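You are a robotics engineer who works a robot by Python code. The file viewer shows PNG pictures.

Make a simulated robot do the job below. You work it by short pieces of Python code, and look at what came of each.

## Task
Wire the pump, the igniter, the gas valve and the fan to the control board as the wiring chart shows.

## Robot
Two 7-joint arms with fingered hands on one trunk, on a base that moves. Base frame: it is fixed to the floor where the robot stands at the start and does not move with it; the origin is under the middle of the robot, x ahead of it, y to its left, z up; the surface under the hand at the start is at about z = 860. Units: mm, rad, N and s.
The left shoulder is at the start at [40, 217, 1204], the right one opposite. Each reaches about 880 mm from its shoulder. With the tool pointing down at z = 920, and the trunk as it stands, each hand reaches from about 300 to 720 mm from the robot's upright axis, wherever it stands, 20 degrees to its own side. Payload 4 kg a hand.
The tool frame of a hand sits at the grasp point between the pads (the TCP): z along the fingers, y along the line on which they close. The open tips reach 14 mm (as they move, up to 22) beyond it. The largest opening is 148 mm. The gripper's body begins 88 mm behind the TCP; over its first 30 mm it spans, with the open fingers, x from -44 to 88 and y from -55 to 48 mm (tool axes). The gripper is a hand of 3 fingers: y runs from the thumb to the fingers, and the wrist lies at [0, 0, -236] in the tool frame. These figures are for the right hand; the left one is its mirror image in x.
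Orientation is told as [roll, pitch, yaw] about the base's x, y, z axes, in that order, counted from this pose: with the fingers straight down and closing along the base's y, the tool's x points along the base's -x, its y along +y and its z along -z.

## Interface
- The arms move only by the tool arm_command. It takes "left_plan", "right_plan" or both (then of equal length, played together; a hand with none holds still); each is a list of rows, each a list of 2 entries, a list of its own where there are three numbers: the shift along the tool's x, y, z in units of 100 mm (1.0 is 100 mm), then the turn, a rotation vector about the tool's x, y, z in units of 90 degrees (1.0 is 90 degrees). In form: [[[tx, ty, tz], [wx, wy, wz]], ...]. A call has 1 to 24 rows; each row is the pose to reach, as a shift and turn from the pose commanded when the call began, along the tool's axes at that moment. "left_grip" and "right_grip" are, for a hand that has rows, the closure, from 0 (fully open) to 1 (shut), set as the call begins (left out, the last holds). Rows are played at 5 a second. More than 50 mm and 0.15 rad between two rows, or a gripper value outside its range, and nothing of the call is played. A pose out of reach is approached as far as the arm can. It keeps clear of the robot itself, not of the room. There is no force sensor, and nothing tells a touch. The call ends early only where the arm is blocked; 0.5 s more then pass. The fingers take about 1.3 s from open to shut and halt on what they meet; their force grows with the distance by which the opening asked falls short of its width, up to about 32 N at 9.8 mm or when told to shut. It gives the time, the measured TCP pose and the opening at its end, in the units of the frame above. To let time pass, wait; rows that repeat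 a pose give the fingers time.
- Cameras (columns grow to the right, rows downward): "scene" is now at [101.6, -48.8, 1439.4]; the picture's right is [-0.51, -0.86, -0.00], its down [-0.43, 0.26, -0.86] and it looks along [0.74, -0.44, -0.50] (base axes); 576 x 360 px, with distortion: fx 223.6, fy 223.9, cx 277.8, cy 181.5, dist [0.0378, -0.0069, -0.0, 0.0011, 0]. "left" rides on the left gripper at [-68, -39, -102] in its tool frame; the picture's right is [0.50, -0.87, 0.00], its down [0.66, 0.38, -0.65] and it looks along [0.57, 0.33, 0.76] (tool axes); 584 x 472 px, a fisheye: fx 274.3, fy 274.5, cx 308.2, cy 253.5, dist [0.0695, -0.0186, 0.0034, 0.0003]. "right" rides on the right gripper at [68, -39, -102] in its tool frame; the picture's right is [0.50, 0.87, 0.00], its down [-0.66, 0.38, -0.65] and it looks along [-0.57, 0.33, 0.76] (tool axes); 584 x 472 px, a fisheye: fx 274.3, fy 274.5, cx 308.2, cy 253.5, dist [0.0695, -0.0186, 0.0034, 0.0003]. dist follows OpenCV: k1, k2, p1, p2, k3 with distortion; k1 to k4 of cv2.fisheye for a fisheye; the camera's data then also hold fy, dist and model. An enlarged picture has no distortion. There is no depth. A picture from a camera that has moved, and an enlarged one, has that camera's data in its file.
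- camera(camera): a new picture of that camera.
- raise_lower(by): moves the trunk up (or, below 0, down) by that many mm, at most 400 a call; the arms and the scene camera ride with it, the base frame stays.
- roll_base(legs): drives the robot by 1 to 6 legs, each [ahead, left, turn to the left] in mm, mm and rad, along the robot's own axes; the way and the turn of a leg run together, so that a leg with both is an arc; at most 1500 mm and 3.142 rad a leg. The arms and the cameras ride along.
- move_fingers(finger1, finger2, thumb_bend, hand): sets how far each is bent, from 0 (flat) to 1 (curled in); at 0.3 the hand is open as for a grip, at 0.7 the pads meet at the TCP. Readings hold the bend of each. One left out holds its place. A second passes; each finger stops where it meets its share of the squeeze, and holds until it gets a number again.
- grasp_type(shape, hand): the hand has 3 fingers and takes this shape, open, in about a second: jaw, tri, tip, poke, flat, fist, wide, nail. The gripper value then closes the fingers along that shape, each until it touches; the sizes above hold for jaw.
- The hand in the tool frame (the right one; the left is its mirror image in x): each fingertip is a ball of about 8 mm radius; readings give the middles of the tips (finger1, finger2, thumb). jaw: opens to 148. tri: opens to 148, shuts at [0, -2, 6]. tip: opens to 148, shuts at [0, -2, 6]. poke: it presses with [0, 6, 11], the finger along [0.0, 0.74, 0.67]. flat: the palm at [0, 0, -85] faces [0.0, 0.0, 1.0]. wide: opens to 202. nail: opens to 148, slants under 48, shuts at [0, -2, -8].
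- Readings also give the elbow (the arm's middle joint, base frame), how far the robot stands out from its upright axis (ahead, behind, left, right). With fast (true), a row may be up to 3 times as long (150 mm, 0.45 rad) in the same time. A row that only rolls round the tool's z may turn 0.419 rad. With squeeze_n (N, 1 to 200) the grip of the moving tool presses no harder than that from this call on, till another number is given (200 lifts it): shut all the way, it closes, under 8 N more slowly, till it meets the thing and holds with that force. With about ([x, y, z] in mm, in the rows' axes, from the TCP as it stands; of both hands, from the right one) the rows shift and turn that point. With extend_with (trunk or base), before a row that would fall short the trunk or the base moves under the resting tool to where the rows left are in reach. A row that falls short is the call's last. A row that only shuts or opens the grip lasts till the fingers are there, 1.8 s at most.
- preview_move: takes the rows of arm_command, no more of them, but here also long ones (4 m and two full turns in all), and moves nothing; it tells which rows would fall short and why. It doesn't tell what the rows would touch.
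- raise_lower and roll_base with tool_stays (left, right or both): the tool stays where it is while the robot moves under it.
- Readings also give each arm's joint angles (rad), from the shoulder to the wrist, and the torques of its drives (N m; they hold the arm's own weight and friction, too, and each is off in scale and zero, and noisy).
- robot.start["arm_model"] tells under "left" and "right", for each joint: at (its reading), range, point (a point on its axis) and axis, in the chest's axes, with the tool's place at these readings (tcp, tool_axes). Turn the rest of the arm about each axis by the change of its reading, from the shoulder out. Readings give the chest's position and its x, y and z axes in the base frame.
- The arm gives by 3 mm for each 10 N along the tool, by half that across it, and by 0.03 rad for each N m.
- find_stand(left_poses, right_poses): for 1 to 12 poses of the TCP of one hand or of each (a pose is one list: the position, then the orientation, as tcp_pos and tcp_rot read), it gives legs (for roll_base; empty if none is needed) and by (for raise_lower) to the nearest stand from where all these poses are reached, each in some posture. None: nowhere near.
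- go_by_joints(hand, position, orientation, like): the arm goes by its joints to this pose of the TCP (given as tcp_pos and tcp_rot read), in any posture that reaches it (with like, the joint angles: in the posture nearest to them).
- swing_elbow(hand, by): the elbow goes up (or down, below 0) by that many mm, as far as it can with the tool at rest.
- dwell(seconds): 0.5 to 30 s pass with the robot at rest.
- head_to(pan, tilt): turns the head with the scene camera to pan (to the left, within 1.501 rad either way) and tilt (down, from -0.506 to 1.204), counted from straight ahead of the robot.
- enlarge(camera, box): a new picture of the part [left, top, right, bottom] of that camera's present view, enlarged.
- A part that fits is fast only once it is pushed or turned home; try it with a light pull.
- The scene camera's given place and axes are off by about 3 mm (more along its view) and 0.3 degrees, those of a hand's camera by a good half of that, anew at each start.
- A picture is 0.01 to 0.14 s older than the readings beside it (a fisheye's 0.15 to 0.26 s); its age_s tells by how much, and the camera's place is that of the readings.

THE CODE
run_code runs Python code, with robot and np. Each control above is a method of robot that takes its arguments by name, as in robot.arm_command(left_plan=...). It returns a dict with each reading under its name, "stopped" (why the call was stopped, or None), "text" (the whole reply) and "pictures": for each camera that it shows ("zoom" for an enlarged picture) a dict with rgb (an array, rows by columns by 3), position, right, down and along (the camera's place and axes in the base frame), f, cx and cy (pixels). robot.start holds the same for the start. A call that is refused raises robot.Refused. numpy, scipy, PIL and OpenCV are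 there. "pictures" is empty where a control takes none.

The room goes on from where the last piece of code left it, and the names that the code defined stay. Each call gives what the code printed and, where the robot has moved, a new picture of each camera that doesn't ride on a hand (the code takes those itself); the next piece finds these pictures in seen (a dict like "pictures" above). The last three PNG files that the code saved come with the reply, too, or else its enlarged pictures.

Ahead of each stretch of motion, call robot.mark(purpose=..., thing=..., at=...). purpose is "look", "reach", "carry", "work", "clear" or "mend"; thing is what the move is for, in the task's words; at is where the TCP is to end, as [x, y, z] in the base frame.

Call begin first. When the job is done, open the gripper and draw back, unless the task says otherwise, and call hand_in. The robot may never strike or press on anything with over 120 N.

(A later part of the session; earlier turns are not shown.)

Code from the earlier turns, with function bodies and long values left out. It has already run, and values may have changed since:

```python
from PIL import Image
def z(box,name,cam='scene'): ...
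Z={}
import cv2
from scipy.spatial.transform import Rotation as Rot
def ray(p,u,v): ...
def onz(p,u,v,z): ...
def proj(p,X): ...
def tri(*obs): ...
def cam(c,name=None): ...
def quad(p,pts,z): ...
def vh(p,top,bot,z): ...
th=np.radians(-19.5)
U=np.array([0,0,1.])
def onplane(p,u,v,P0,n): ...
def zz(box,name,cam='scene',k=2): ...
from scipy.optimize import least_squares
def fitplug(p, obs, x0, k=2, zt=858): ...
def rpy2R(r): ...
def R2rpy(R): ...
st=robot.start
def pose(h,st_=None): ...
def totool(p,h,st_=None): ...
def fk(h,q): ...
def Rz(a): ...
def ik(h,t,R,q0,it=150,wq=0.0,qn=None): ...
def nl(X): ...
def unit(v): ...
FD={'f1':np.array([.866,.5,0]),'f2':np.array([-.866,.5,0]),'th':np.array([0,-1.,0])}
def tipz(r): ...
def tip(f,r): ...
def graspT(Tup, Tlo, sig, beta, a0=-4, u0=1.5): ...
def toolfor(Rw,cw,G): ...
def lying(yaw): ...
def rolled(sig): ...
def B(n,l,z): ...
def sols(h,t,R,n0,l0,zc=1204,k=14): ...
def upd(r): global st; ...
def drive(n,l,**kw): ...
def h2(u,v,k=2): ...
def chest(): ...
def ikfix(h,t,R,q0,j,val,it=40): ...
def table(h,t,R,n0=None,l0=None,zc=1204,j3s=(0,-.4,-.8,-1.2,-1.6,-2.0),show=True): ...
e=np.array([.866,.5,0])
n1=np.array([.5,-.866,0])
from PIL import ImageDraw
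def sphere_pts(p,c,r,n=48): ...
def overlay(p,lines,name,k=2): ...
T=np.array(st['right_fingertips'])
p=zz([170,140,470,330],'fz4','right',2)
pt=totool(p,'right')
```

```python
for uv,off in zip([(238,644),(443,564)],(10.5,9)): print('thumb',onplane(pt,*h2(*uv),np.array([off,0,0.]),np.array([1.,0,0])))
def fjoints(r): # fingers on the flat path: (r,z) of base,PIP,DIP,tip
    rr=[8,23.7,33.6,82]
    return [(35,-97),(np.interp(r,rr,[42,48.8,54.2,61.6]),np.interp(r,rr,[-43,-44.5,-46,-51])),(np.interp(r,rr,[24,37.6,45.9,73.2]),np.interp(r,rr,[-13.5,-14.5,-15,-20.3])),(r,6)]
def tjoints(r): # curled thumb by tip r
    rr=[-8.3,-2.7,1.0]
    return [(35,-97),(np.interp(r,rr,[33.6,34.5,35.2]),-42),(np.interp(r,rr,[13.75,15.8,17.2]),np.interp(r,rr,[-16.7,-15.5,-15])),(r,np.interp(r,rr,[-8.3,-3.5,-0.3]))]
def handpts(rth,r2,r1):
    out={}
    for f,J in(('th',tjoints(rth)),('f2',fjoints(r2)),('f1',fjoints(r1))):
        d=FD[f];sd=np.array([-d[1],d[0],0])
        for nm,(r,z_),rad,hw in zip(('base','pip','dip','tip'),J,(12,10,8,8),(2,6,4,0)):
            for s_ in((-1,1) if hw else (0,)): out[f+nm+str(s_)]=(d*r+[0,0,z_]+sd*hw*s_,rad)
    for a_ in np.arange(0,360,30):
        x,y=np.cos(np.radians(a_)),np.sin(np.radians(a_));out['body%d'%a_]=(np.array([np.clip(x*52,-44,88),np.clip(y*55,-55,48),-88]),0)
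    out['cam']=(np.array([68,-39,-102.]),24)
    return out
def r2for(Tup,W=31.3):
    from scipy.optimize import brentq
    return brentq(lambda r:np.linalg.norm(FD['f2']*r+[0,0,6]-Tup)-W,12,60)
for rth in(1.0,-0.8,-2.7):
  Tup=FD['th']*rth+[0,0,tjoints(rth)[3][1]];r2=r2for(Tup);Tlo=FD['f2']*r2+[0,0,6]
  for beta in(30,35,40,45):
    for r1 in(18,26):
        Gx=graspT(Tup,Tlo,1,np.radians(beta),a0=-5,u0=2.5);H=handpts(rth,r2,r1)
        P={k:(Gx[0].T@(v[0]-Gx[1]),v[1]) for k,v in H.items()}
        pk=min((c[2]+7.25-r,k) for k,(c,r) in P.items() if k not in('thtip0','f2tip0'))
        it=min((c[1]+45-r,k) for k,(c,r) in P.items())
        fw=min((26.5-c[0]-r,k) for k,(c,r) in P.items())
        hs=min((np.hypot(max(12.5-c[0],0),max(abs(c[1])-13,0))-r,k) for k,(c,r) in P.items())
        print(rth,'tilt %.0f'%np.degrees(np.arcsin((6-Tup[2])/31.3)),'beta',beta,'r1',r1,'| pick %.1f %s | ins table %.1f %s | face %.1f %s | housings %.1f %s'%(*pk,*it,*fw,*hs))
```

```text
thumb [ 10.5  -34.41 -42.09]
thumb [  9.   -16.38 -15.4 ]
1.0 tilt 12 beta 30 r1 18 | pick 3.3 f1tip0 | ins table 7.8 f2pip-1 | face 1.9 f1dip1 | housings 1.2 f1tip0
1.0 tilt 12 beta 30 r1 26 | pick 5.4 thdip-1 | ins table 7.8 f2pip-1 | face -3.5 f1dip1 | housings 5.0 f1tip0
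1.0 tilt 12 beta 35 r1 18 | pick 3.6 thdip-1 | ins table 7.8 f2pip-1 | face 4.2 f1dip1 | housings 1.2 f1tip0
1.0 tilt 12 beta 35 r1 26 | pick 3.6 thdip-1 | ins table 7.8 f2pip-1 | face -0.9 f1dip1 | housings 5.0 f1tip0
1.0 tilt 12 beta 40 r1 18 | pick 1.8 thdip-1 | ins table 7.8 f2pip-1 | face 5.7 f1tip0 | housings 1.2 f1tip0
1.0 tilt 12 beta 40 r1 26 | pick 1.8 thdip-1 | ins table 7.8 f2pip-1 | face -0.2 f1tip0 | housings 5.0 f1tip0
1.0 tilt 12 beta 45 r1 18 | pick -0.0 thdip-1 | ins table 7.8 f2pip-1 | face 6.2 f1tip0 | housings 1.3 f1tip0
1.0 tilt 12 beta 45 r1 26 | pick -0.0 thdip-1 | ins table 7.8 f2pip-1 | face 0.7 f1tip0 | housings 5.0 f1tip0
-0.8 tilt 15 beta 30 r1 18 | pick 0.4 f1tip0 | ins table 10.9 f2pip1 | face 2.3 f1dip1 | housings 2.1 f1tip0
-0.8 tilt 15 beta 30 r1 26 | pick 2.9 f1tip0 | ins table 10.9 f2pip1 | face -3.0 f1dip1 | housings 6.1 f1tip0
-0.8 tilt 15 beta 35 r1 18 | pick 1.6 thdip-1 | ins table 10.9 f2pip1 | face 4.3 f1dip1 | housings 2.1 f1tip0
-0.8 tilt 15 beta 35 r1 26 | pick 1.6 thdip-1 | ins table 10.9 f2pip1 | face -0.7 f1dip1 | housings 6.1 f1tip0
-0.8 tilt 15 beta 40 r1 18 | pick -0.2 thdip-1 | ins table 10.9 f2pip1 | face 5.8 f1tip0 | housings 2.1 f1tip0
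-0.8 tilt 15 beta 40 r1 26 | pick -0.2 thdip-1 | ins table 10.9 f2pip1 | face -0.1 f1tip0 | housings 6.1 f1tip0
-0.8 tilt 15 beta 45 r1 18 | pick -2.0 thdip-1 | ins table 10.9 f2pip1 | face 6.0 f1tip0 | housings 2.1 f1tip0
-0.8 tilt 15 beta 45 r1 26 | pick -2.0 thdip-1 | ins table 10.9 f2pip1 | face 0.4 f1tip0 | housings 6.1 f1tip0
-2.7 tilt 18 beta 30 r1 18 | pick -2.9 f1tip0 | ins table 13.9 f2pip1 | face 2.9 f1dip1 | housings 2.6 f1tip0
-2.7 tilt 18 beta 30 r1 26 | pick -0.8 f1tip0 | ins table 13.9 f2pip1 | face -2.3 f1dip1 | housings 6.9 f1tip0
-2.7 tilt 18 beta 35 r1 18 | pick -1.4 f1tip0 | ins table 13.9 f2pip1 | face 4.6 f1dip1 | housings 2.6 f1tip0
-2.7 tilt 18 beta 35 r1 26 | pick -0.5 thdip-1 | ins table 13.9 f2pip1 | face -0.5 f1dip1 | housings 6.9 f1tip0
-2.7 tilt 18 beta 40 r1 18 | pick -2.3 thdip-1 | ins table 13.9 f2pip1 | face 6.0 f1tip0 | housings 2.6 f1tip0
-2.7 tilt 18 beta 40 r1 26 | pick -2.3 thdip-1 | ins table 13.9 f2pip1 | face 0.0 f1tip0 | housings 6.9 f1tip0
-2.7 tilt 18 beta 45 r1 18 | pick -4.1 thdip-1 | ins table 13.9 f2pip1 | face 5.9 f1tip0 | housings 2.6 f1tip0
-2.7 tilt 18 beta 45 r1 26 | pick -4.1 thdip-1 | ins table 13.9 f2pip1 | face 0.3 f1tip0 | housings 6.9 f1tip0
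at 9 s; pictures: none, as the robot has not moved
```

```python
r=upd(robot.move_fingers(thumb_bend=0.715,hand='right'))
print(st['time_s'],st['right_bend'],st['right_fingertips'],st['right_opening'])
Tup=np.array([0,-1,-0.3]);Tlo=FD['f2']*r2for(Tup)+[0,0,6]
G=graspT(Tup,Tlo,1,np.radians(35),a0=-5,u0=2.5)
js=(0,-.5,-1.0,-1.5,-2.0,-2.4)
print('pick r1');table('right',*toolfor(lying(np.radians(-89)),B(790,-590,865),G),j3s=js)
print('ins C');table('right',*toolfor(rolled(1),B(912,-250,903),G),j3s=js);
```

```text
10.0 [0.56, 0.54, 0.74] [[29.0, 16.9, 6.1], [-32.7, 18.9, 6.4], [0.6, 1.1, -3.4]] 19.2
pick r1
    [ 0.91  0.11  0.    0.96  0.2  -2.2   2.38] margin 0.51 elbow [ 527. -422. 1004.]
    [ 0.91  0.11  0.    0.96  1.78  2.2  -2.32] margin 0.51 elbow [ 527. -422. 1004.]
    [ 0.96  0.31 -0.5   0.96  0.81 -2.35  2.75] margin 0.25 elbow [ 526. -481. 1024.]
    [ 0.96  0.31 -0.5   0.96  2.2   2.35 -2.15] margin 0.51 elbow [ 526. -481. 1024.]
    [ 1.1   0.45 -1.    0.96  1.24 -2.27  2.95] margin 0.05 elbow [ 533. -520. 1065.]
    [ 1.1   0.45 -1.    0.96  2.74  2.27 -1.84] margin 0.12 elbow [ 533. -520. 1065.]
    [ 1.29  0.51 -1.5   0.96  1.53 -2.06  3.01] margin -0.01 elbow [ 544. -535. 1115.]
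    [ 1.29  0.51 -1.5   0.96 -3.    2.06 -1.52] margin -0.13 elbow [ 544. -535. 1115.]
    [ 1.49  0.48 -2.    0.96  1.77 -1.78  2.99] margin 0.01 elbow [ 558. -526. 1164.]
    [ 1.49  0.48 -2.    0.96 -2.48  1.78 -1.26] margin 0.39 elbow [ 558. -526. 1164.]
    [ 1.62  0.39 -2.4   0.96  1.98 -1.53  2.92] margin 0.08 elbow [ 569. -503. 1200.]
    [ 1.62  0.39 -2.4   0.96 -2.06  1.53 -1.11] margin 0.17 elbow [ 569. -503. 1200.]
ins C
    [ 0.77  0.11  0.    0.91  1.7  -1.25  1.14] margin 0.51 elbow [ 497. -422.  964.]
    [ 0.77  0.11  0.    0.91 -2.14  1.25 -2.69] margin 0.31 elbow [ 497. -422.  964.]
    [ 0.82  0.3  -0.5   0.91  2.06 -0.94  1.04] margin 0.70 elbow [ 499. -477.  983.]
    [ 0.82  0.3  -0.5   0.91 -1.58  0.94 -2.6 ] margin 0.41 elbow [ 499. -477.  983.]
    [ 0.95  0.44 -1.    0.91  2.56 -0.69  0.79] margin 0.30 elbow [ 511. -514. 1020.]
    [ 0.95  0.44 -1.    0.91 -0.94  0.69 -2.71] margin 0.29 elbow [ 511. -514. 1020.]
    [ 1.14  0.49 -1.5   0.91 -3.02 -0.59  0.37] margin -0.16 elbow [ 529. -528. 1064.]
    [ 1.14  0.49 -1.5   0.91 -0.18  0.59 -3.08] margin -0.08 elbow [ 529. -528. 1064.]
    [ 1.32  0.46 -2.    0.91 -2.26 -0.68 -0.01] margin 0.57 elbow [ 549. -520. 1109.]
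    [ 1.32  0.46 -2.    0.91  0.53  0.68  2.78] margin 0.22 elbow [ 549. -520. 1109.]
    [ 1.45  0.38 -2.4   0.91 -1.74 -0.86 -0.14] margin 0.17 elbow [ 565. -498. 1140.]
    [ 1.45  0.38 -2.4   0.91  0.95  0.86  2.55] margin 0.17 elbow [ 565. -498. 1140.]
at 10 s; pictures: scene
```

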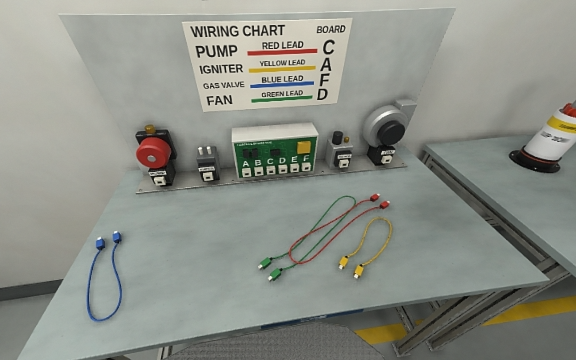

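```python
T=np.array(st['right_fingertips'])
p=zz([170,140,470,330],'fz5','right',2)
pt=totool(p,'right');overlay(pt,[(sphere_pts(pt,c,8),'red') for c in T],'fz5')
r=robot.camera(camera='right');print({k:v for k,v in r.items() if k not in('pictures',)})
```

```text
{'stopped': None, 'text': 'taken', 'taken': ''}
at 10 s; pictures: fz5.png
```

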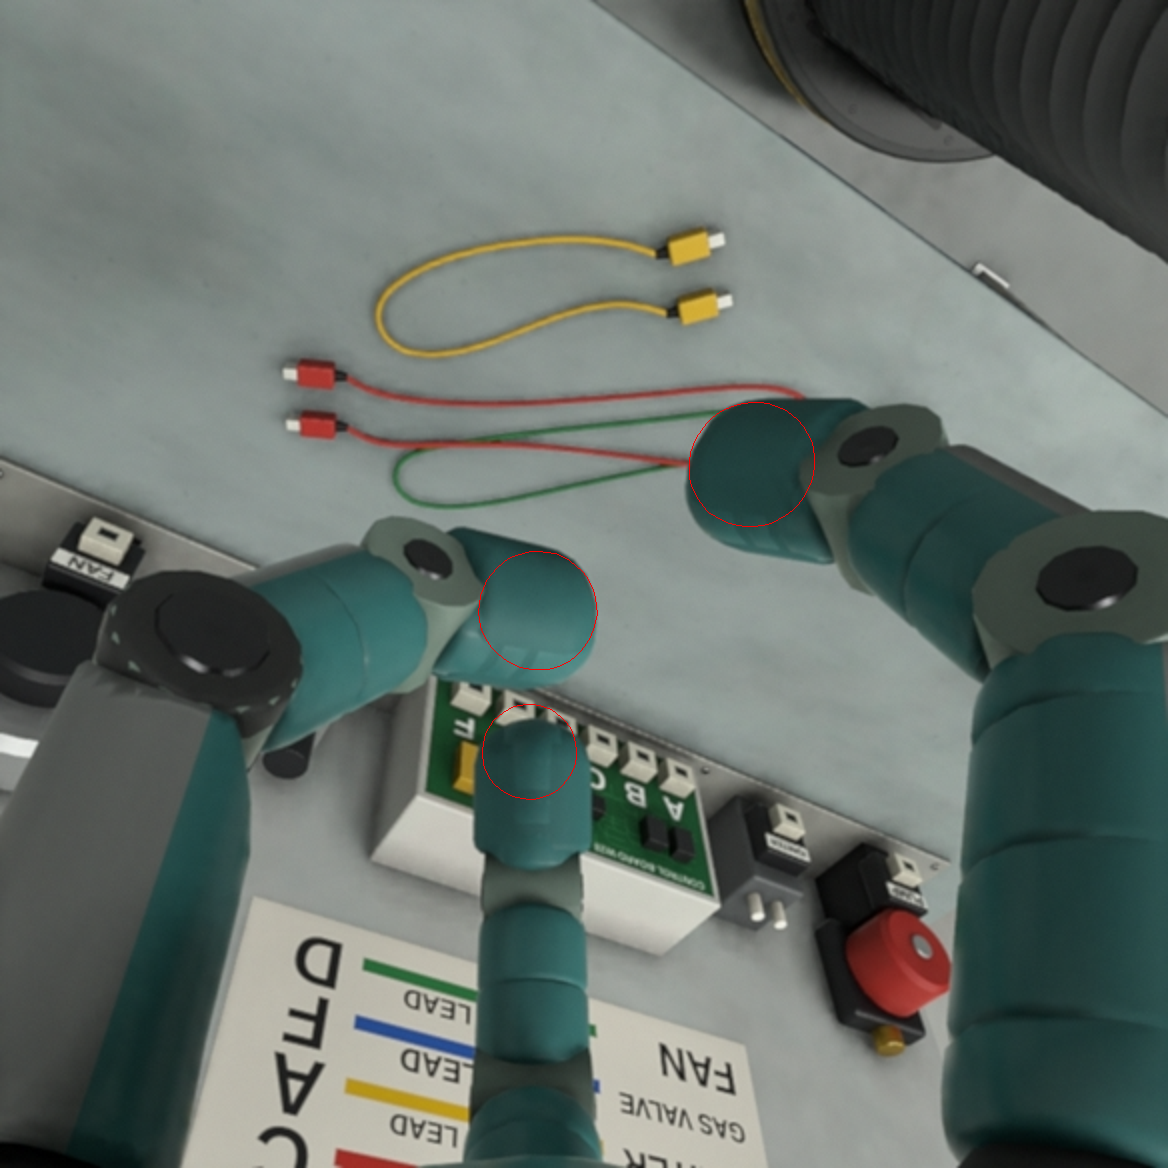

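```python
for uv,off in zip([(212,633),(427,558)],(10.5,9)): print('thumb',onplane(pt,*h2(*uv),np.array([off,0,0.]),np.array([1.,0,0])))
print(pt['f'])
def tjoints(r): return [(35,-97),(37,-42),(18.2,-15),(r,-3.4)]
Tup=np.array([0,1.1,-3.4]);r2=r2for(Tup);Tlo=FD['f2']*r2+[0,0,6];print(r2)
for beta in(26,29,32,35,38):
    for r1 in(19,34,42):
        Gx=graspT(Tup,Tlo,1,np.radians(beta),a0=-5,u0=2.5);H=handpts(-1.1,r2,r1)
        P={k:(Gx[0].T@(v[0]-Gx[1]),v[1]) for k,v in H.items()}
        pk=sorted((round(c[2]+7.25-r,1),k) for k,(c,r) in P.items() if k not in('thtip0','f2tip0'))[:2]
        fw=min((26.5-c[0]-r,k) for k,(c,r) in P.items())
        hs=min((np.hypot(max(12.5-c[0],0),max(abs(c[1])-13,0))-r,k) for k,(c,r) in P.items())
        print('beta',beta,'r1',r1,[(float(a),b) for a,b in pk],'face %.1f %s | housings %.1f %s'%(*fw,*hs),P['f1tip0'][0])
zz([234,160,264,196],'r1h','right',2);
```

```text
thumb [ 10.5  -36.7  -42.01]
thumb [  9.   -18.39 -15.66]
463.8
30.390628980879633
beta 26 r1 19 [(-2.5, 'f1tip0'), (1.7, 'thdip1')] face -1.8 f1pip1 | housings 1.9 f1tip0 [13.96 22.88 -1.75]
beta 26 r1 34 [(0.9, 'f1tip0'), (1.7, 'thdip1')] face -10.7 f1dip1 | housings 9.4 f1tip0 [26.45 30.42  1.7 ]
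beta 26 r1 42 [(1.7, 'thdip1'), (1.9, 'thdip-1')] face -14.6 f1tip0 | housings 9.7 f2tip0 [33.12 34.45  3.54]
beta 29 r1 19 [(-1.5, 'f1tip0'), (0.8, 'thdip-1')] face 0.4 f1dip1 | housings 1.9 f1tip0 [14.15 22.88 -0.75]
beta 29 r1 34 [(0.8, 'thdip-1'), (0.8, 'thdip1')] face -9.5 f1dip1 | housings 9.4 f1tip0 [26.45 30.42  3.35]
beta 29 r1 42 [(0.8, 'thdip-1'), (0.8, 'thdip1')] face -14.5 f1tip0 | housings 9.7 f2tip0 [33.01 34.45  5.53]
beta 32 r1 19 [(-0.5, 'f1tip0'), (-0.3, 'thdip-1')] face 1.5 f1dip1 | housings 1.9 f1tip0 [14.3  22.88  0.25]
beta 32 r1 34 [(-0.3, 'thdip-1'), (-0.1, 'thdip1')] face -8.2 f1dip1 | housings 9.4 f1tip0 [26.36 30.42  4.99]
beta 32 r1 42 [(-0.3, 'thdip-1'), (-0.1, 'thdip1')] face -14.3 f1tip0 | housings 9.7 f2tip0 [32.8  34.45  7.52]
beta 35 r1 19 [(-1.4, 'thdip-1'), (-1.0, 'thdip1')] face 2.6 f1dip1 | housings 1.9 f1tip0 [14.39 22.88  1.27]
beta 35 r1 34 [(-1.4, 'thdip-1'), (-1.0, 'thdip1')] face -7.7 f1tip0 | housings 9.4 f1tip0 [26.19 30.42  6.63]
beta 35 r1 42 [(-1.4, 'thdip-1'), (-1.0, 'thdip1')] face -14.0 f1tip0 | housings 9.7 f2tip0 [32.48 34.45  9.49]
beta 38 r1 19 [(-2.5, 'thdip-1'), (-1.8, 'thdip1')] face 3.8 f1dip1 | housings 1.9 f1tip0 [14.43 22.88  2.28]
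beta 38 r1 34 [(-2.5, 'thdip-1'), (-1.8, 'thdip1')] face -7.4 f1tip0 | housings 9.4 f1tip0 [25.93 30.42  8.26]
beta 38 r1 42 [(-2.5, 'thdip-1'), (-1.8, 'thdip1')] face -13.6 f1tip0 | housings 9.7 f2tip0 [32.07 34.45 11.44]
at 10 s; pictures: r1h.png
```

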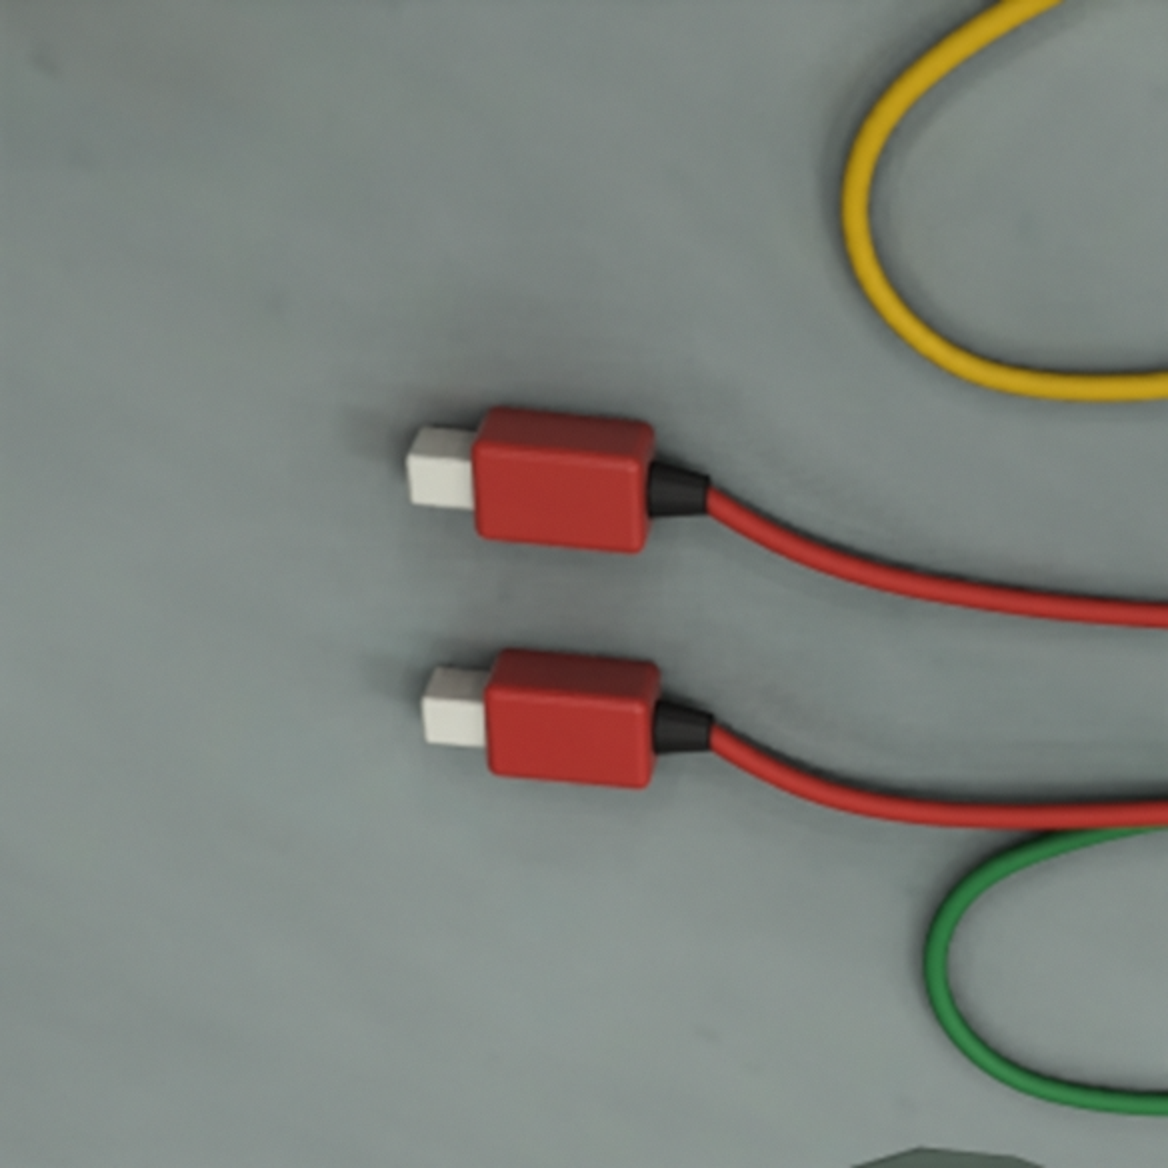

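```python
from scipy import ndimage as ndi
DIM=dict(Lb=25.0,Wb=15.3,Hb=14.4,Ln=10.3,Wn=7.7,Hn=11.2,rb=1.5,rn=0.7)
def boxes(D=None):
    D=D or DIM
    return [(np.zeros(3),np.array([D['Lb'],D['Wb'],D['Hb']])/2,D['rb']),(np.array([D['Lb']/2+D['Ln']/2-1,0,0]),np.array([D['Ln']+2,D['Wn'],D['Hn']])/2,D['rn'])]
SG=np.array([[i,j,k] for i in(-1,1) for j in(-1,1) for k in(-1,1)],float)
def sil(p,c,R,bi,D=None):
    # silhouette samples of a rounded box: list of (core point in plug frame as sign-coordinates, outward normal in plug frame)
    c0,hf,r=boxes(D)[bi];core=hf-r;eye=R.T@(p['position']-c)-c0;out=[]
    for ax in range(3):
        i,j=[x for x in range(3) if x!=ax]
        for si in(-1,1):
            for sj in(-1,1):
                vi=si*eye[i]>core[i];vj=sj*eye[j]>core[j]
                if vi==vj: continue
                v=np.array([eye[i]-si*core[i],eye[j]-sj*core[j]]);nn=unit([v[1],-v[0]])
                if nn@[si,sj]<0: nn=-nn
                n3=np.zeros(3);n3[i],n3[j]=nn
                for t in np.linspace(-.9,.9,max(5,int(core[ax]*2))):
                    s_=np.zeros(3);s_[i]=si;s_[j]=sj;s_[ax]=t;out.append((s_,n3))
    return out
def silpts(c,R,bi,S,D=None):
    c0,hf,r=boxes(D)[bi];s_=np.array([x[0] for x in S]);n_=np.array([x[1] for x in S])
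    return (c0+s_*(hf-r)+n_*r)@R.T+c,n_@R.T
HUE={'red':0,'yellow':23,'blue':108,'green':68}
def classes(p,col):
    rgb=cv2.GaussianBlur(p['rgb'],(0,0),1.0);hsv=cv2.cvtColor(rgb,cv2.COLOR_RGB2HSV).astype(float)
    dh=np.abs((hsv[...,0]-HUE[col]+90)%180-90)
    body=(dh<10)&(hsv[...,1]>110)&(hsv[...,2]>35)
    teal=(np.abs(hsv[...,0]-90)<9)&(hsv[...,1]>70)
    return rgb.astype(float),body,teal
def inside_other(p,X,c,R,bi,D=None):
    # is the ray to X blocked by (or X inside) the other box
    c0,hf,r=boxes(D)[1-bi];e_=R.T@(p['position']-c)-c0;Q=(X-c)@R-c0;d=Q-e_
    t1=(-hf-.3-e_)/d;t2=(hf+.3-e_)/d;tn=np.minimum(t1,t2).max(1);tf=np.maximum(t1,t2).min(1)
    return (tn<tf)&(tn<1.0),(tn<tf)
def edges(p,c,R,col,rng_mm,D=None):
    rgb,body,teal=p.setdefault('_c'+col,None) or classes(p,col);p['_c'+col]=(rgb,body,teal);res=[]
    for bi in(0,1):
        S=sil(p,c,R,bi,D);X,Nn=silpts(c,R,bi,S,D);hid,over=inside_other(p,X,c,R,bi,D)
        uv=proj(p,X);nv=proj(p,X+Nn*.2)-uv;sc=np.linalg.norm(nv,axis=1)/.2;nv/=np.linalg.norm(nv,axis=1)[:,None]
        for k in range(len(S)):
            if hid[k]:continue
            w=max(rng_mm*sc[k],3);off=max(2.5,.5*sc[k]);t=np.arange(-w-off,w+off+.01,.5);P=uv[k]+np.outer(t,nv[k])
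            if P.min()<0 or P[:,0].max()>rgb.shape[1]-1 or P[:,1].max()>rgb.shape[0]-1:continue
            C=np.stack([ndi.map_coordinates(rgb[...,ch],[P[:,1],P[:,0]],order=1) for ch in range(3)],1)
            ii=(P[:,1].round().astype(int),P[:,0].round().astype(int));b=body[ii];tl=teal[ii];m=int(off*2)
            if bi==0:
                chroma=(C.max(1)-C.min(1))/(C.max(1)+10);g=-np.gradient(ndi.gaussian_filter1d(C.max(1)-C.min(1),1))
                ok=np.zeros(len(t),bool);ok[m:-m]=b[:-2*m]&~b[2*m:]&~tl[2*m:]
            else:
                g=-np.gradient(ndi.gaussian_filter1d(C.min(1),1))
                ok=np.zeros(len(t),bool);wh=((C.max(1)-C.min(1))<45)&(C.min(1)>105);ok[m:-m]=wh[:-2*m]&~tl[2*m:]&((C.min(1)[:-2*m]-C.min(1)[2*m:])>18)&(b[2*m:]==over[k])
            if not ok.any():continue
            i=np.argmax(np.where(ok,g,-1e9))
            if not(g[i]>=g[i-1] and g[i]>=g[i+1]) or g[i]<=0: continue
            dd=(g[i-1]-g[i+1])/(2*(g[i-1]-2*g[i]+g[i+1])-1e-9)
            res.append((bi,S[k],uv[k]+nv[k]*(t[i]+.5*dd),nv[k],sc[k]))
    return res
def eres(p,c,R,E,D=None):
    out=[]
    for bi in(0,1):
        e_=[x for x in E if x[0]==bi]
        if not e_:continue
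        X,_=silpts(c,R,bi,[x[1] for x in e_],D)
        out.append(((proj(p,X)-np.array([x[2] for x in e_]))*np.array([x[3] for x in e_])).sum(1)/np.array([x[4] for x in e_]))
    return np.concatenate(out) if out else np.zeros(0)
def fit(ps,model,x0,col,prior=None,rngs=(4,2.5,1.5,.8,.6),show=None,k=2):
    x=np.array(x0,float)
    for rg in rngs:
        m=model(x);Es=[edges(p,m[0],m[1],col,rg,*m[2:]) for p in ps]
        def f(y):
            m=model(y);r_=[eres(p,m[0],m[1],E,*m[2:]) for p,E in zip(ps,Es)]
            return np.concatenate(r_+([np.array(prior(y),float)] if prior else []))
        r_=least_squares(f,x,loss='soft_l1',f_scale=max(.1,rg/6),x_scale='jac');x=r_.x
    m=model(x);print('fit n',[len(E) for E in Es],'rms',[round(float(np.sqrt(np.mean(eres(p,m[0],m[1],E,*m[2:])**2))),2) for p,E in zip(ps,Es)])
    if show:
        for i,(p,E) in enumerate(zip(ps,Es)): drawplug(p,m,show+str(i),E,k=k)
    return x
def drawplug(p,m,name,E=(),extra=(),k=2):
    im=Image.fromarray(p['rgb']);im=im.resize((im.width*k,im.height*k),Image.BICUBIC);d=ImageDraw.Draw(im)
    for bi in(0,1):
        X,_=silpts(m[0],m[1],bi,sil(p,m[0],m[1],bi,*m[2:]),*m[2:])
        for u,v in proj(p,X)*k+(k-1)/2: d.ellipse([u-1.5,v-1.5,u+1.5,v+1.5],fill='cyan')
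    for e_ in E:
        u,v=e_[2]*k+(k-1)/2;d.ellipse([u-1,v-1,u+1,v+1],fill='magenta')
    for L,col in extra: d.line([tuple(x) for x in proj(p,np.array(L))*k+(k-1)/2],fill=col,width=1)
    im.save(name+'.png')
ZT=858.
def lyingm(zt=None): return lambda x:(np.array([x[0],x[1],(ZT if zt is None else zt)+DIM['Hb']/2]),Rz(x[2]))
for nm,uv,uv2 in[('r1',(568,738),(421,252)),('r2',(560,495),(712,465))]:
    X,e_=tri((Z['r1h'],*h2(*uv)),(Z['r1s'],*h2(*uv2)));print(nm,X,e_)
X=onz(Z['r1h'],*h2(568,738),872.4)
xh=fit([Z['r1h']],lyingm(),[X[0],X[1],np.radians(-89)],'red',show='fa');print(xh,np.degrees(xh[2]))
X=onz(Z['r1s'],*h2(421,252),872.4)
xs=fit([Z['r1s']],lyingm(),[X[0],X[1],np.radians(-89)],'red',show='fb');print(xs,np.degrees(xs[2]))
```

```text
r1 [ 545.93 -821.51  869.3 ] [5.7, 5.7]
r2 [ 505.41 -824.07  869.92] [5.4, 5.4]
fit n [102] rms [0.33]
[ 550.99 -821.6    -1.49] -85.33752328589658
fit n [88] rms [0.34]
[ 538.   -817.57   -1.51] -86.79288979792356
at 10 s; pictures: fa0.png, fb0.png
```

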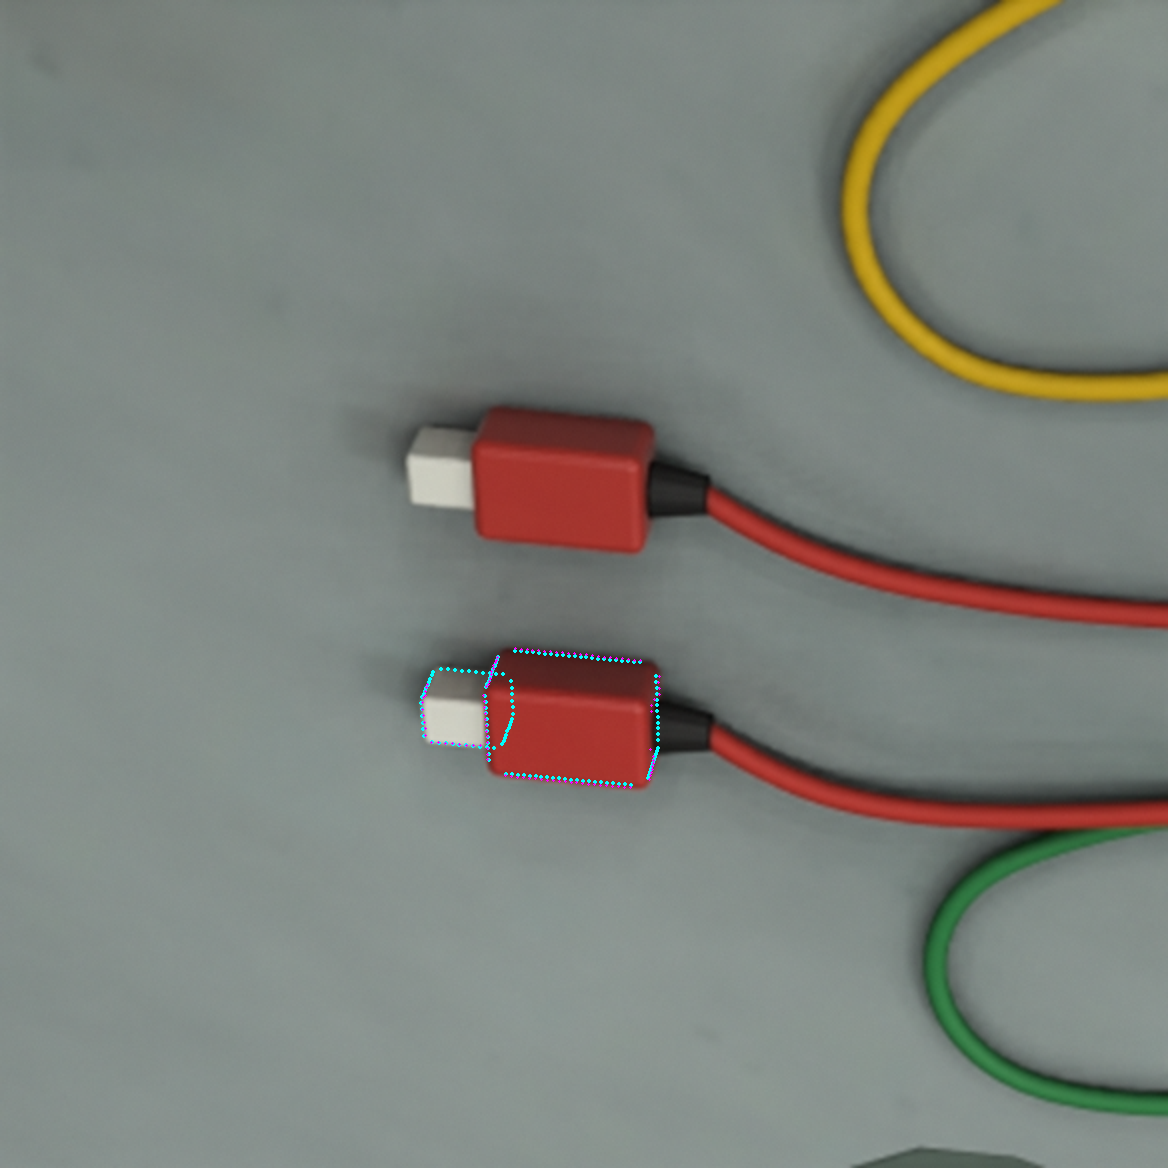

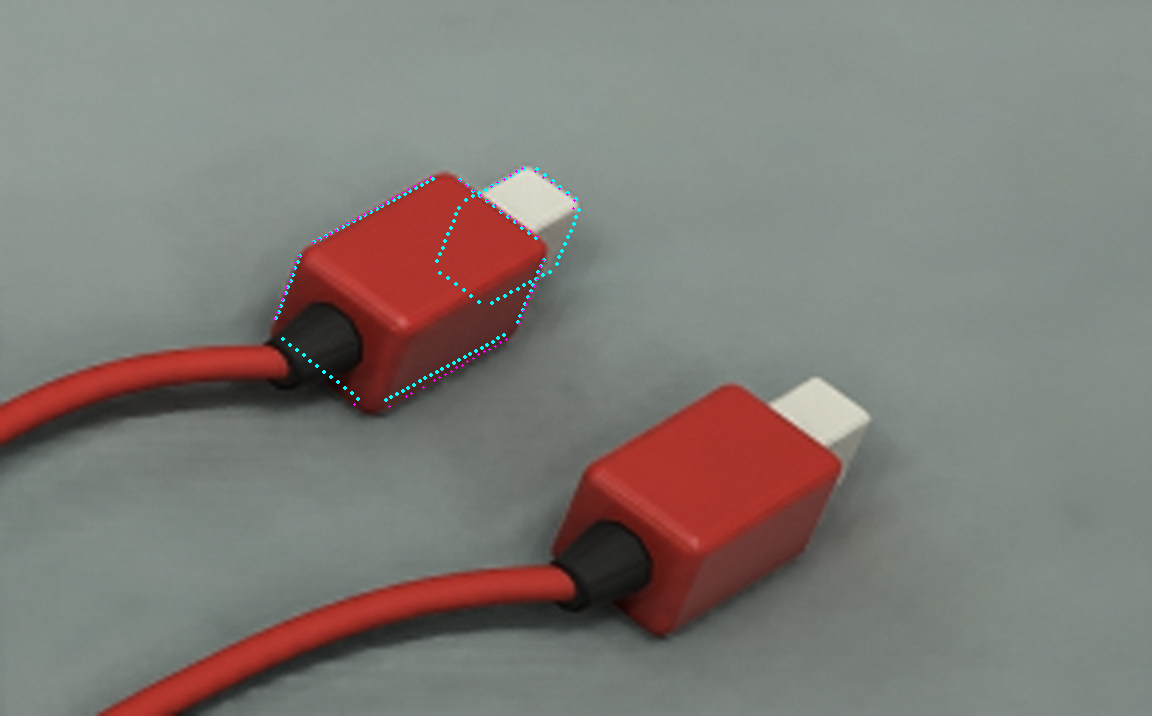

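```python
DIM.update(Wb=15.8,Hb=15.4)
BETA=np.radians(31)
G=graspT(Tup,Tlo,1,BETA,a0=-5,u0=2.3)
js=(0,-.6,-1.2,-1.8,-2.3)
for lab,Rw,cw,n0,l0 in[('pick r1',lying(np.radians(-86)),B(790,-590,866),184,-166),('ins C',rolled(1),B(912,-250,903),184,-166),('ins C',rolled(1),B(912,-250,903),200,-80),('pick y',lying(np.radians(116)),B(570,-400,866),190,-50),('pick g',lying(np.radians(106)),B(590,-200,866),190,-150),('pick b',lying(np.radians(3)),B(730,240,866),190,200)]:
    print(lab,n0,l0);table('right',*toolfor(Rw,cw,G),n0,l0,j3s=js)
```

```text
pick r1 184 -166
    [ 1.    0.11  0.    0.75  0.2  -2.18  2.3 ] margin 0.51 elbow [ 543. -421. 1036.]
    [ 1.    0.11  0.    0.74  1.81  2.18 -2.37] margin 0.51 elbow [ 544. -421. 1037.]
    [ 1.06  0.29 -0.6   0.75  0.89 -2.29  2.62] margin 0.38 elbow [ 543. -470. 1055.]
    [ 1.06  0.29 -0.6   0.74  2.37  2.29 -2.19] margin 0.50 elbow [ 543. -470. 1055.]
    [ 1.21  0.41 -1.2   0.74  1.38 -2.16  2.76] margin 0.24 elbow [ 549. -499. 1095.]
    [ 1.21  0.41 -1.2   0.74  3.02  2.16 -1.88] margin -0.16 elbow [ 549. -499. 1095.]
    [ 1.4   0.42 -1.8   0.74  1.76 -1.9   2.76] margin 0.24 elbow [ 560. -502. 1140.]
    [ 1.4   0.42 -1.8   0.74 -2.6   1.9  -1.6 ] margin 0.26 elbow [ 560. -502. 1141.]
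    [ 1.54  0.35 -2.3   0.74  2.07 -1.64  2.69] margin 0.27 elbow [ 571. -485. 1175.]
    [ 1.54  0.35 -2.3   0.74 -2.06  1.64 -1.44] margin 0.27 elbow [ 571. -485. 1175.]
ins C 184 -166
    [ 0.85  0.11  0.    0.83  1.65 -1.37  1.14] margin 0.51 elbow [ 514. -419.  989.]
    [ 0.85  0.11  0.    0.83 -2.27  1.37 -2.78] margin 0.22 elbow [ 514. -419.  989.]
    [ 0.91  0.31 -0.6   0.83  2.09 -1.03  1.04] margin 0.71 elbow [ 516. -476. 1010.]
    [ 0.91  0.31 -0.6   0.82 -1.61  1.03 -2.65] margin 0.35 elbow [ 516. -476. 1010.]
    [ 1.08  0.43 -1.2   0.83  2.67 -0.78  0.77] margin 0.19 elbow [ 529. -509. 1054.]
    [ 1.08  0.43 -1.2   0.82 -0.88  0.78 -2.77] margin 0.23 elbow [ 529. -508. 1054.]
    [ 1.29  0.45 -1.8   0.83 -2.83 -0.7   0.35] margin 0.04 elbow [ 547. -512. 1104.]
    [ 1.29  0.45 -1.8   0.82 -0.05  0.7   3.13] margin -0.13 elbow [ 547. -512. 1103.]
    [ 1.44  0.37 -2.3   0.82 -2.13 -0.81  0.07] margin 0.27 elbow [ 564. -492. 1142.]
    [ 1.44  0.37 -2.3   0.82  0.59  0.81  2.79] margin 0.21 elbow [ 564. -492. 1141.]
ins C 200 -80
    [ 0.83  0.26  0.    0.83  1.82 -1.49  1.14] margin 0.66 elbow [ 518. -388.  990.]
    [ 0.83  0.26  0.    0.83 -2.19  1.49 -2.87] margin 0.14 elbow [ 518. -388.  990.]
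    [ 0.9   0.46 -0.6   0.83  2.26 -1.15  0.99] margin 0.60 elbow [ 514. -441. 1016.]
    [ 0.9   0.46 -0.6   0.83 -1.51  1.15 -2.78] margin 0.22 elbow [ 514. -441. 1016.]
    [ 1.07  0.58 -1.2   0.83  2.81 -0.92  0.72] margin 0.05 elbow [ 524. -470. 1060.]
    [ 1.07  0.58 -1.2   0.83 -0.82  0.92 -2.91] margin 0.09 elbow [ 524. -470. 1060.]
    [ 1.28  0.59 -1.8   0.83 -2.79 -0.86  0.38] margin 0.07 elbow [ 541. -473. 1107.]
    [ 1.28  0.59 -1.8   0.83 -0.1   0.86  3.07] margin -0.07 elbow [ 541. -473. 1107.]
    [ 1.44  0.52 -2.3   0.83 -2.18 -0.96  0.15] margin 0.27 elbow [ 560. -456. 1143.]
    [ 1.44  0.52 -2.3   0.83  0.45  0.96  2.78] margin 0.22 elbow [ 560. -456. 1143.]
pick y 190 -50
    [ 0.29  0.84  0.    1.64  2.55 -2.56 -0.46] margin 0.30 elbow [ 326. -538.  982.]
    [ 0.29  0.84  0.    1.64 -2.65  2.56  0.62] margin 0.21 elbow [ 326. -538.  982.]
    [ 0.49  1.18 -0.6   1.64  2.41 -1.82 -0.96] margin 0.45 elbow [ 321. -596. 1081.]
    [ 0.49  1.18 -0.6   1.64 -1.88  1.82  1.03] margin 0.87 elbow [ 322. -596. 1081.]
    [ 0.9   1.29 -1.2   1.64  2.47 -1.55 -1.16] margin 0.40 elbow [ 334. -608. 1135.]
    [ 0.9   1.29 -1.2   1.64 -1.59  1.55  1.07] margin 0.87 elbow [ 334. -608. 1135.]
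    [ 1.36  1.3  -1.8   1.64  2.54 -1.37 -1.31] margin 0.32 elbow [ 349. -608. 1174.]
    [ 1.36  1.3  -1.8   1.64 -1.38  1.37  1.05] margin 0.77 elbow [ 349. -608. 1174.]
    [ 1.73  1.24 -2.3   1.64  2.65 -1.22 -1.47] margin 0.21 elbow [ 367. -603. 1209.]
    [ 1.73  1.24 -2.3   1.64 -1.16  1.22  1.  ] margin 0.27 elbow [ 368. -603. 1209.]
pick g 190 -150
    [ 0.52  0.5  -0.6   2.05  1.89 -2.    0.05] margin 0.46 elbow [ 413. -525.  934.]
    [ 0.52  0.5  -0.6   2.05 -2.57  1.99  1.87] margin 0.29 elbow [ 413. -525.  934.]
    [ 0.91  0.75 -1.2   2.05  1.77 -1.34 -0.1 ] margin 0.46 elbow [ 459. -594. 1039.]
    [ 0.91  0.75 -1.2   2.05 -2.13  1.34  2.28] margin 0.46 elbow [ 459. -594. 1039.]
    [ 1.35  0.78 -1.8   2.05  1.73 -0.86 -0.2 ] margin 0.46 elbow [ 500. -599. 1138.]
    [ 1.35  0.78 -1.8   2.05 -1.86  0.86  2.5 ] margin 0.46 elbow [ 500. -599. 1138.]
    [ 1.7   0.64 -2.3   2.05  1.76 -0.41 -0.33] margin 0.27 elbow [ 534. -564. 1225.]
    [ 1.7   0.64 -2.3   2.05 -1.59  0.41  2.61] margin 0.27 elbow [ 534. -563. 1226.]
pick b 190 200
    [ 0.26 -0.89  0.    1.65 -0.52 -1.51  0.56] margin -0.48 elbow [316. 268. 989.]
    [ 0.26 -0.89  0.    1.65  1.74  1.51  2.82] margin -0.48 elbow [316. 268. 989.]
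    [ 0.46 -0.34 -0.6   1.65  0.34 -2.2   1.45] margin 0.06 elbow [401. 122. 913.]
    [ 0.46 -0.34 -0.6   1.65  1.93  2.2   3.04] margin -0.04 elbow [401. 122. 913.]
    [ 0.89  0.   -1.2   1.65  1.09 -2.32  2.24] margin 0.40 elbow [517.  13. 984.]
    [ 0.89  0.   -1.2   1.65  2.52  2.32 -2.61] margin 0.34 elbow [517.  13. 984.]
    [ 1.36  0.03 -1.8   1.65  1.34 -1.86  2.52] margin 0.44 elbow [ 584.    2. 1123.]
    [ 1.36  0.03 -1.8   1.65 -2.99  1.86 -1.81] margin -0.12 elbow [ 584.    2. 1123.]
    [ 1.74 -0.16 -2.3   1.65  1.42 -1.3   2.64] margin 0.24 elbow [ 582.   67. 1246.]
    [ 1.74 -0.16 -2.3   1.65 -2.45  1.3  -1.23] margin 0.24 elbow [ 582.   67. 1246.]
at 10 s; pictures: none, as the robot has not moved
```

```python
cw=np.array([550.5,-821.3,ZT+7.7]);Rw=Rz(np.radians(-86))
tp,Rp=toolfor(Rw,cw,G)
thov=tp+U*55-Rp[:,2]*35
res=table('right',thov,Rp,j3s=(-.6,-.9))
qh=res[0][0];c_,Rb_=chest();q0=np.array(st['right_joint angles'])
for s_ in np.linspace(0,1,11):
    t,R,pts,_=fk('right',q0+(qh-q0)*s_);t=Rb_@t+c_;a_=pose('right')[0];d_=unit(thov-a_)
    print('%.1f'%s_,nl(t).round(),'z',(Rz(-th)@Rb_@R[:,2]),'wrist',nl(Rb_@pts[5]+c_).round(),'elbow',nl(Rb_@pts[3]+c_).round(),'dev %.0f'%np.linalg.norm((t-a_)-d_*((t-a_)@d_)))
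```

```text
[ 1.16  0.3  -0.6   0.87  1.23 -2.72  2.91] margin 0.09 elbow [ 557. -473. 1085.]
    [ 1.16  0.3  -0.6   0.87  2.03  2.72 -2.57] margin 0.14 elbow [ 557. -473. 1085.]
    [ 1.24  0.38 -0.9   0.87  1.48 -2.64  2.99] margin 0.01 elbow [ 558. -495. 1107.]
    [ 1.24  0.38 -0.9   0.87  2.43  2.64 -2.35] margin 0.22 elbow [ 558. -495. 1107.]
0.0 [ 499. -573. 1410.] z [ 0.  0. -1.] wrist [ 498. -573. 1645.] elbow [ 251. -575. 1516.] dev 5
0.1 [ 547. -657. 1395.] z [ 0.39  0.15 -0.91] wrist [ 455. -693. 1609.] elbow [ 222. -642. 1464.] dev 86
0.2 [ 608. -727. 1401.] z [ 0.76  0.27 -0.59] wrist [ 428. -791. 1540.] elbow [ 208. -695. 1397.] dev 174
0.3 [ 654. -812. 1420.] z [ 0.97  0.21 -0.12] wrist [ 426. -861. 1448.] elbow [ 213. -731. 1321.] dev 272
0.4 [ 677. -919. 1406.] z [ 0.96 -0.1   0.25] wrist [ 451. -896. 1347.] elbow [ 237. -748. 1244.] dev 374
0.5 [  693. -1013.  1321.] z [ 0.81 -0.5   0.3 ] wrist [ 502. -895. 1250.] elbow [ 279. -745. 1174.] dev 455
0.6 [  721. -1041.  1174.] z [ 0.63 -0.78  0.01] wrist [ 573. -857. 1171.] elbow [ 334. -722. 1117.] dev 476
0.7 [ 759. -973. 1022.] z [ 0.45 -0.8  -0.41] wrist [ 653. -786. 1118.] elbow [ 397. -680. 1079.] dev 410
0.8 [ 788. -835.  925.] z [ 0.24 -0.64 -0.73] wrist [ 730. -685. 1097.] elbow [ 460. -623. 1061.] dev 276
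0.9 [ 799. -684.  904.] z [ 0.03 -0.52 -0.86] wrist [ 792. -563. 1106.] elbow [ 516. -553. 1064.] dev 128
1.0 [ 808. -561.  948.] z [-0.08 -0.57 -0.82] wrist [ 827. -426. 1141.] elbow [ 557. -473. 1085.] dev 0
at 10 s; pictures: none, as the robot has not moved
```

```python
def rel(t0,R0_,t,R): return [[float(x) for x in R0_.T@(t-t0)/100],[float(x) for x in Rot.from_matrix(R0_.T@R).as_rotvec()/(np.pi/2)]]
def preview(h,poses):
    t0,R0_=pose(h);r=robot.preview_move(**{h+'_plan':[rel(t0,R0_,t,R) for t,R in poses]});print(r['text']);return r
ti,Ri=toolfor(rolled(1),B(880,-250,910),G)
print(np.degrees(np.linalg.norm(Rot.from_matrix(pose('right')[1].T@Rp).as_rotvec())),np.degrees(np.linalg.norm(Rot.from_matrix(Ri.T@Rp).as_rotvec())))
r=preview('right',[(thov,Rp),(tp,Rp),(tp+U*70,Rp),(ti+U*30,Ri),(ti,Ri)])
```

```text
170.72704042673195 107.49517389710154
right hand would fall short: row 1, 2, 3, 4, 5 (row 1: joint 1, 2 at its end (1 is at the shoulder); short by 165.0 mm and 0.89 rad; another posture of the arm reaches the last pose; with extend_with the robot looks for a place from which the rows are in reach)
right fingertips at the last pose, as now bent (base frame): [[770.0, -542.0, 940.0], [740.0, -532.0, 887.0], [742.0, -530.0, 926.0]]
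at 10 s; pictures: scene
```

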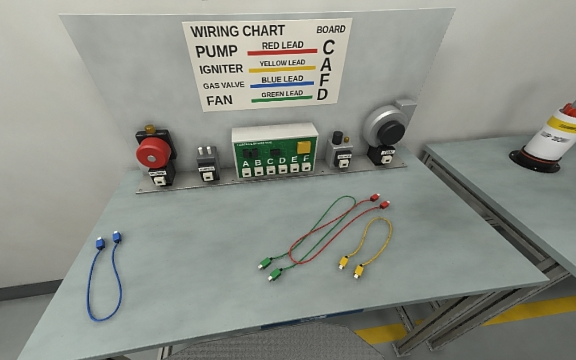

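```python
def simpath(qa,qb,h='right',n=11,show=True):
    c_,Rb_=chest();a_=Rb_@fk(h,qa)[0]+c_;b_=Rb_@fk(h,qb)[0]+c_;d_=unit(b_-a_);dv=0
    for s_ in np.linspace(0,1,n):
        t,R,pts,_=fk(h,qa+(qb-qa)*s_);t=Rb_@t+c_;dev=np.linalg.norm((t-a_)-d_*((t-a_)@d_));dv=max(dv,dev)
        if show: print('%.1f'%s_,nl(t).round(),'z',(Rz(-th)@Rb_@R[:,2]),'wrist',nl(Rb_@pts[5]+c_).round(),'elbow',nl(Rb_@pts[3]+c_).round(),'dev %.0f'%dev)
    return dv
res=table('right',thov,Rp,j3s=(-2.0,-2.3))
qh=[x[0] for x in res if x[0][5]>0][-1];simpath(q0,qh)
res=table('right',ti+U*20,Ri,j3s=(-.6,-2.2))
for x in res: print(x[0],simpath(qh,x[0],show=False))
```

```text
[ 1.62  0.42 -2.    0.87  2.02 -2.    2.86] margin 0.14 elbow [ 568. -506. 1209.]
    [ 1.62  0.42 -2.    0.87 -2.44  2.   -1.6 ] margin 0.42 elbow [ 568. -506. 1209.]
    [ 1.71  0.36 -2.3   0.87  2.18 -1.81  2.78] margin 0.22 elbow [ 572. -491. 1234.]
    [ 1.71  0.36 -2.3   0.87 -2.1   1.81 -1.5 ] margin 0.27 elbow [ 572. -491. 1234.]
0.0 [ 499. -573. 1410.] z [ 0.  0. -1.] wrist [ 498. -573. 1645.] elbow [ 251. -575. 1516.] dev 0
0.1 [ 463. -692. 1358.] z [ 0.08  0.14 -0.99] wrist [ 443. -724. 1591.] elbow [ 209. -644. 1462.] dev 133
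0.2 [ 436. -773. 1263.] z [ 0.11  0.27 -0.96] wrist [ 409. -837. 1488.] elbow [ 188. -698. 1390.] dev 242
0.3 [ 432. -807. 1145.] z [ 0.09  0.4  -0.91] wrist [ 412. -901. 1360.] elbow [ 194. -734. 1310.] dev 313
0.4 [ 453. -797. 1029.] z [ 0.    0.5  -0.87] wrist [ 453. -914. 1233.] elbow [ 227. -749. 1235.] dev 340
0.5 [ 492. -754.  932.] z [-0.13  0.53 -0.84] wrist [ 523. -880. 1129.] elbow [ 283. -744. 1175.] dev 331
0.6 [ 541. -697.  866.] z [-0.28  0.47 -0.84] wrist [ 606. -809. 1063.] elbow [ 352. -720. 1138.] dev 300
0.7 [ 596. -643.  832.] z [-0.39  0.31 -0.87] wrist [ 687. -716. 1036.] elbow [ 425. -679. 1127.] dev 255
0.8 [ 657. -604.  831.] z [-0.41  0.05 -0.91] wrist [ 753. -615. 1046.] elbow [ 491. -625. 1144.] dev 196
0.9 [ 729. -579.  867.] z [-0.3  -0.26 -0.92] wrist [ 800. -517. 1083.] elbow [ 542. -561. 1182.] dev 112
1.0 [ 808. -561.  948.] z [-0.08 -0.57 -0.82] wrist [ 827. -426. 1141.] elbow [ 572. -491. 1234.] dev 0
    [ 0.83  0.41 -0.6   1.16  1.94 -0.98  1.3 ] margin 0.81 elbow [ 491. -513.  991.]
    [ 0.83  0.41 -0.6   1.16 -1.73  0.98 -2.36] margin 0.64 elbow [ 491. -513.  991.]
    [ 1.52  0.52 -2.2   1.16 -2.2  -0.59 -0.1 ] margin 0.37 elbow [ 551. -543. 1170.]
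    [ 1.52  0.52 -2.2   1.16  0.64  0.59  2.74] margin 0.26 elbow [ 551. -543. 1170.]
[ 0.83  0.41 -0.6   1.16  1.94 -0.98  1.3 ] 136.7668145677174
[ 0.83  0.41 -0.6   1.16 -1.73  0.98 -2.36] 123.7155644858177
[ 1.52  0.52 -2.2   1.16 -2.2  -0.59 -0.1 ] 133.57272584558828
[ 1.52  0.52 -2.2   1.16  0.64  0.59  2.74] 116.13683722572536
at 10 s; pictures: none, as the robot has not moved
```

```python
tf,Rf=toolfor(rolled(1),B(916,-250,903),G)
for n0,l0,zc in[(184,-166,1204),(184,-166,1250),(240,-166,1280),(250,-200,1320)]:
    print(n0,l0,zc)
    for lab,t,R in[('hov',tp+U*50,Rp),('pick',tp,Rp),('ins',tf,Rf)]:
        for x in table('right',t,R,n0,l0,zc,j3s=(0,-.6),show=False):
            if x[0][5]<0: print('   ',lab,x[0],'m %.2f'%x[1],nl(x[2]).round())
```

```text
184 -166 1204
    hov [ 1.05  0.11  0.    0.82  0.29 -2.35  2.34] m 0.51 [ 551. -422. 1052.]
    hov [ 1.12  0.32 -0.6   0.82  1.04 -2.49  2.72] m 0.28 [ 549. -478. 1074.]
    pick [ 1.02  0.11  0.    0.71  0.19 -2.15  2.3 ] m 0.51 [ 546. -421. 1042.]
    pick [ 1.07  0.28 -0.6   0.71  0.86 -2.25  2.59] m 0.41 [ 545. -467. 1059.]
    ins [ 0.87  0.1   0.    0.79  1.65 -1.37  1.12] m 0.51 [ 518. -419.  994.]
    ins [ 0.93  0.3  -0.6   0.79  2.1  -1.04  1.02] m 0.70 [ 520. -472. 1014.]
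184 -166 1250
    hov [ 1.02  0.11  0.    0.72  0.2  -2.17  2.3 ] m 0.51 [ 546. -421. 1088.]
    hov [ 1.08  0.29 -0.6   0.72  0.88 -2.27  2.6 ] m 0.40 [ 546. -468. 1106.]
    pick [ 1.03  0.11  0.    0.52  0.07 -1.93  2.27] m 0.49 [ 548. -419. 1091.]
    pick [ 1.07  0.23 -0.6   0.52  0.69 -2.    2.48] m 0.49 [ 548. -449. 1102.]
    ins [ 0.9   0.1   0.    0.55  1.71 -1.3   0.88] m 0.50 [ 525. -417. 1050.]
    ins [ 0.94  0.23 -0.6   0.55  2.23 -1.07  0.79] m 0.52 [ 526. -449. 1061.]
240 -166 1280
    hov [ 0.78  0.13  0.    1.12  0.37 -2.42  2.39] m 0.44 [ 552. -428. 1044.]
    hov [ 0.87  0.41 -0.6   1.12  1.17 -2.59  2.92] m 0.08 [ 554. -511. 1080.]
    pick [ 0.75  0.12  0.    1.    0.24 -2.19  2.33] m 0.52 [ 546. -425. 1037.]
    pick [ 0.83  0.37 -0.6   1.    0.94 -2.32  2.75] m 0.26 [ 549. -497. 1066.]
    ins [ 0.64  0.11  0.    0.96  1.68 -1.33  1.06] m 0.51 [ 518. -421. 1009.]
    ins [ 0.72  0.35 -0.6   0.96  2.1  -0.94  0.93] m 0.75 [ 525. -490. 1035.]
250 -200 1320
    hov [ 0.71  0.06  0.    1.11  0.28 -2.34  2.4 ] m 0.46 [ 548. -437. 1065.]
    hov [ 0.8   0.34 -0.6   1.12  1.08 -2.53  2.94] m 0.06 [ 555. -522. 1096.]
    pick [ 0.7   0.06  0.    0.96  0.15 -2.11  2.36] m 0.46 [ 545. -436. 1062.]
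    pick [ 0.77  0.3  -0.6   0.96  0.84 -2.25  2.76] m 0.24 [ 553. -506. 1086.]
    ins [ 0.61  0.05  0.    0.88  1.65 -1.25  0.92] m 0.45 [ 522. -432. 1041.]
    ins [ 0.68  0.27 -0.6   0.88  2.1  -0.89  0.8 ] m 0.67 [ 531. -494. 1060.]
at 10 s; pictures: none, as the robot has not moved
```

```python
tv=B(700,-570,1010);ax=unit(np.cross(Rp[:,2],U));Rv=Rot.from_rotvec(ax*np.radians(15)).as_matrix()@Rp
res=table('right',tv,Rv,j3s=(-.2,-.5))
qv=[x[0] for x in res if x[0][5]<0][0]
robot.mark(purpose='reach',thing='red lead plug',at=[float(x) for x in tp])
try:
    r=upd(robot.go_by_joints(hand='right',position=[float(x) for x in tv],orientation=[float(x) for x in R2rpy(Rv)],like=[float(x) for x in qv]))
    print(r['text'])
except robot.Refused as ex: print('refused',ex)
```

```text
Traceback (most recent call last):
  File "code33", line 4, in <module>
    qv=[x[0] for x in res if x[0][5]<0][0]
       ~~~~~~~~~~~~~~~~~~~~~~~~~~~~~~~~^^^
IndexError: list index out of range
at 10 s; pictures: none, as the robot has not moved
```

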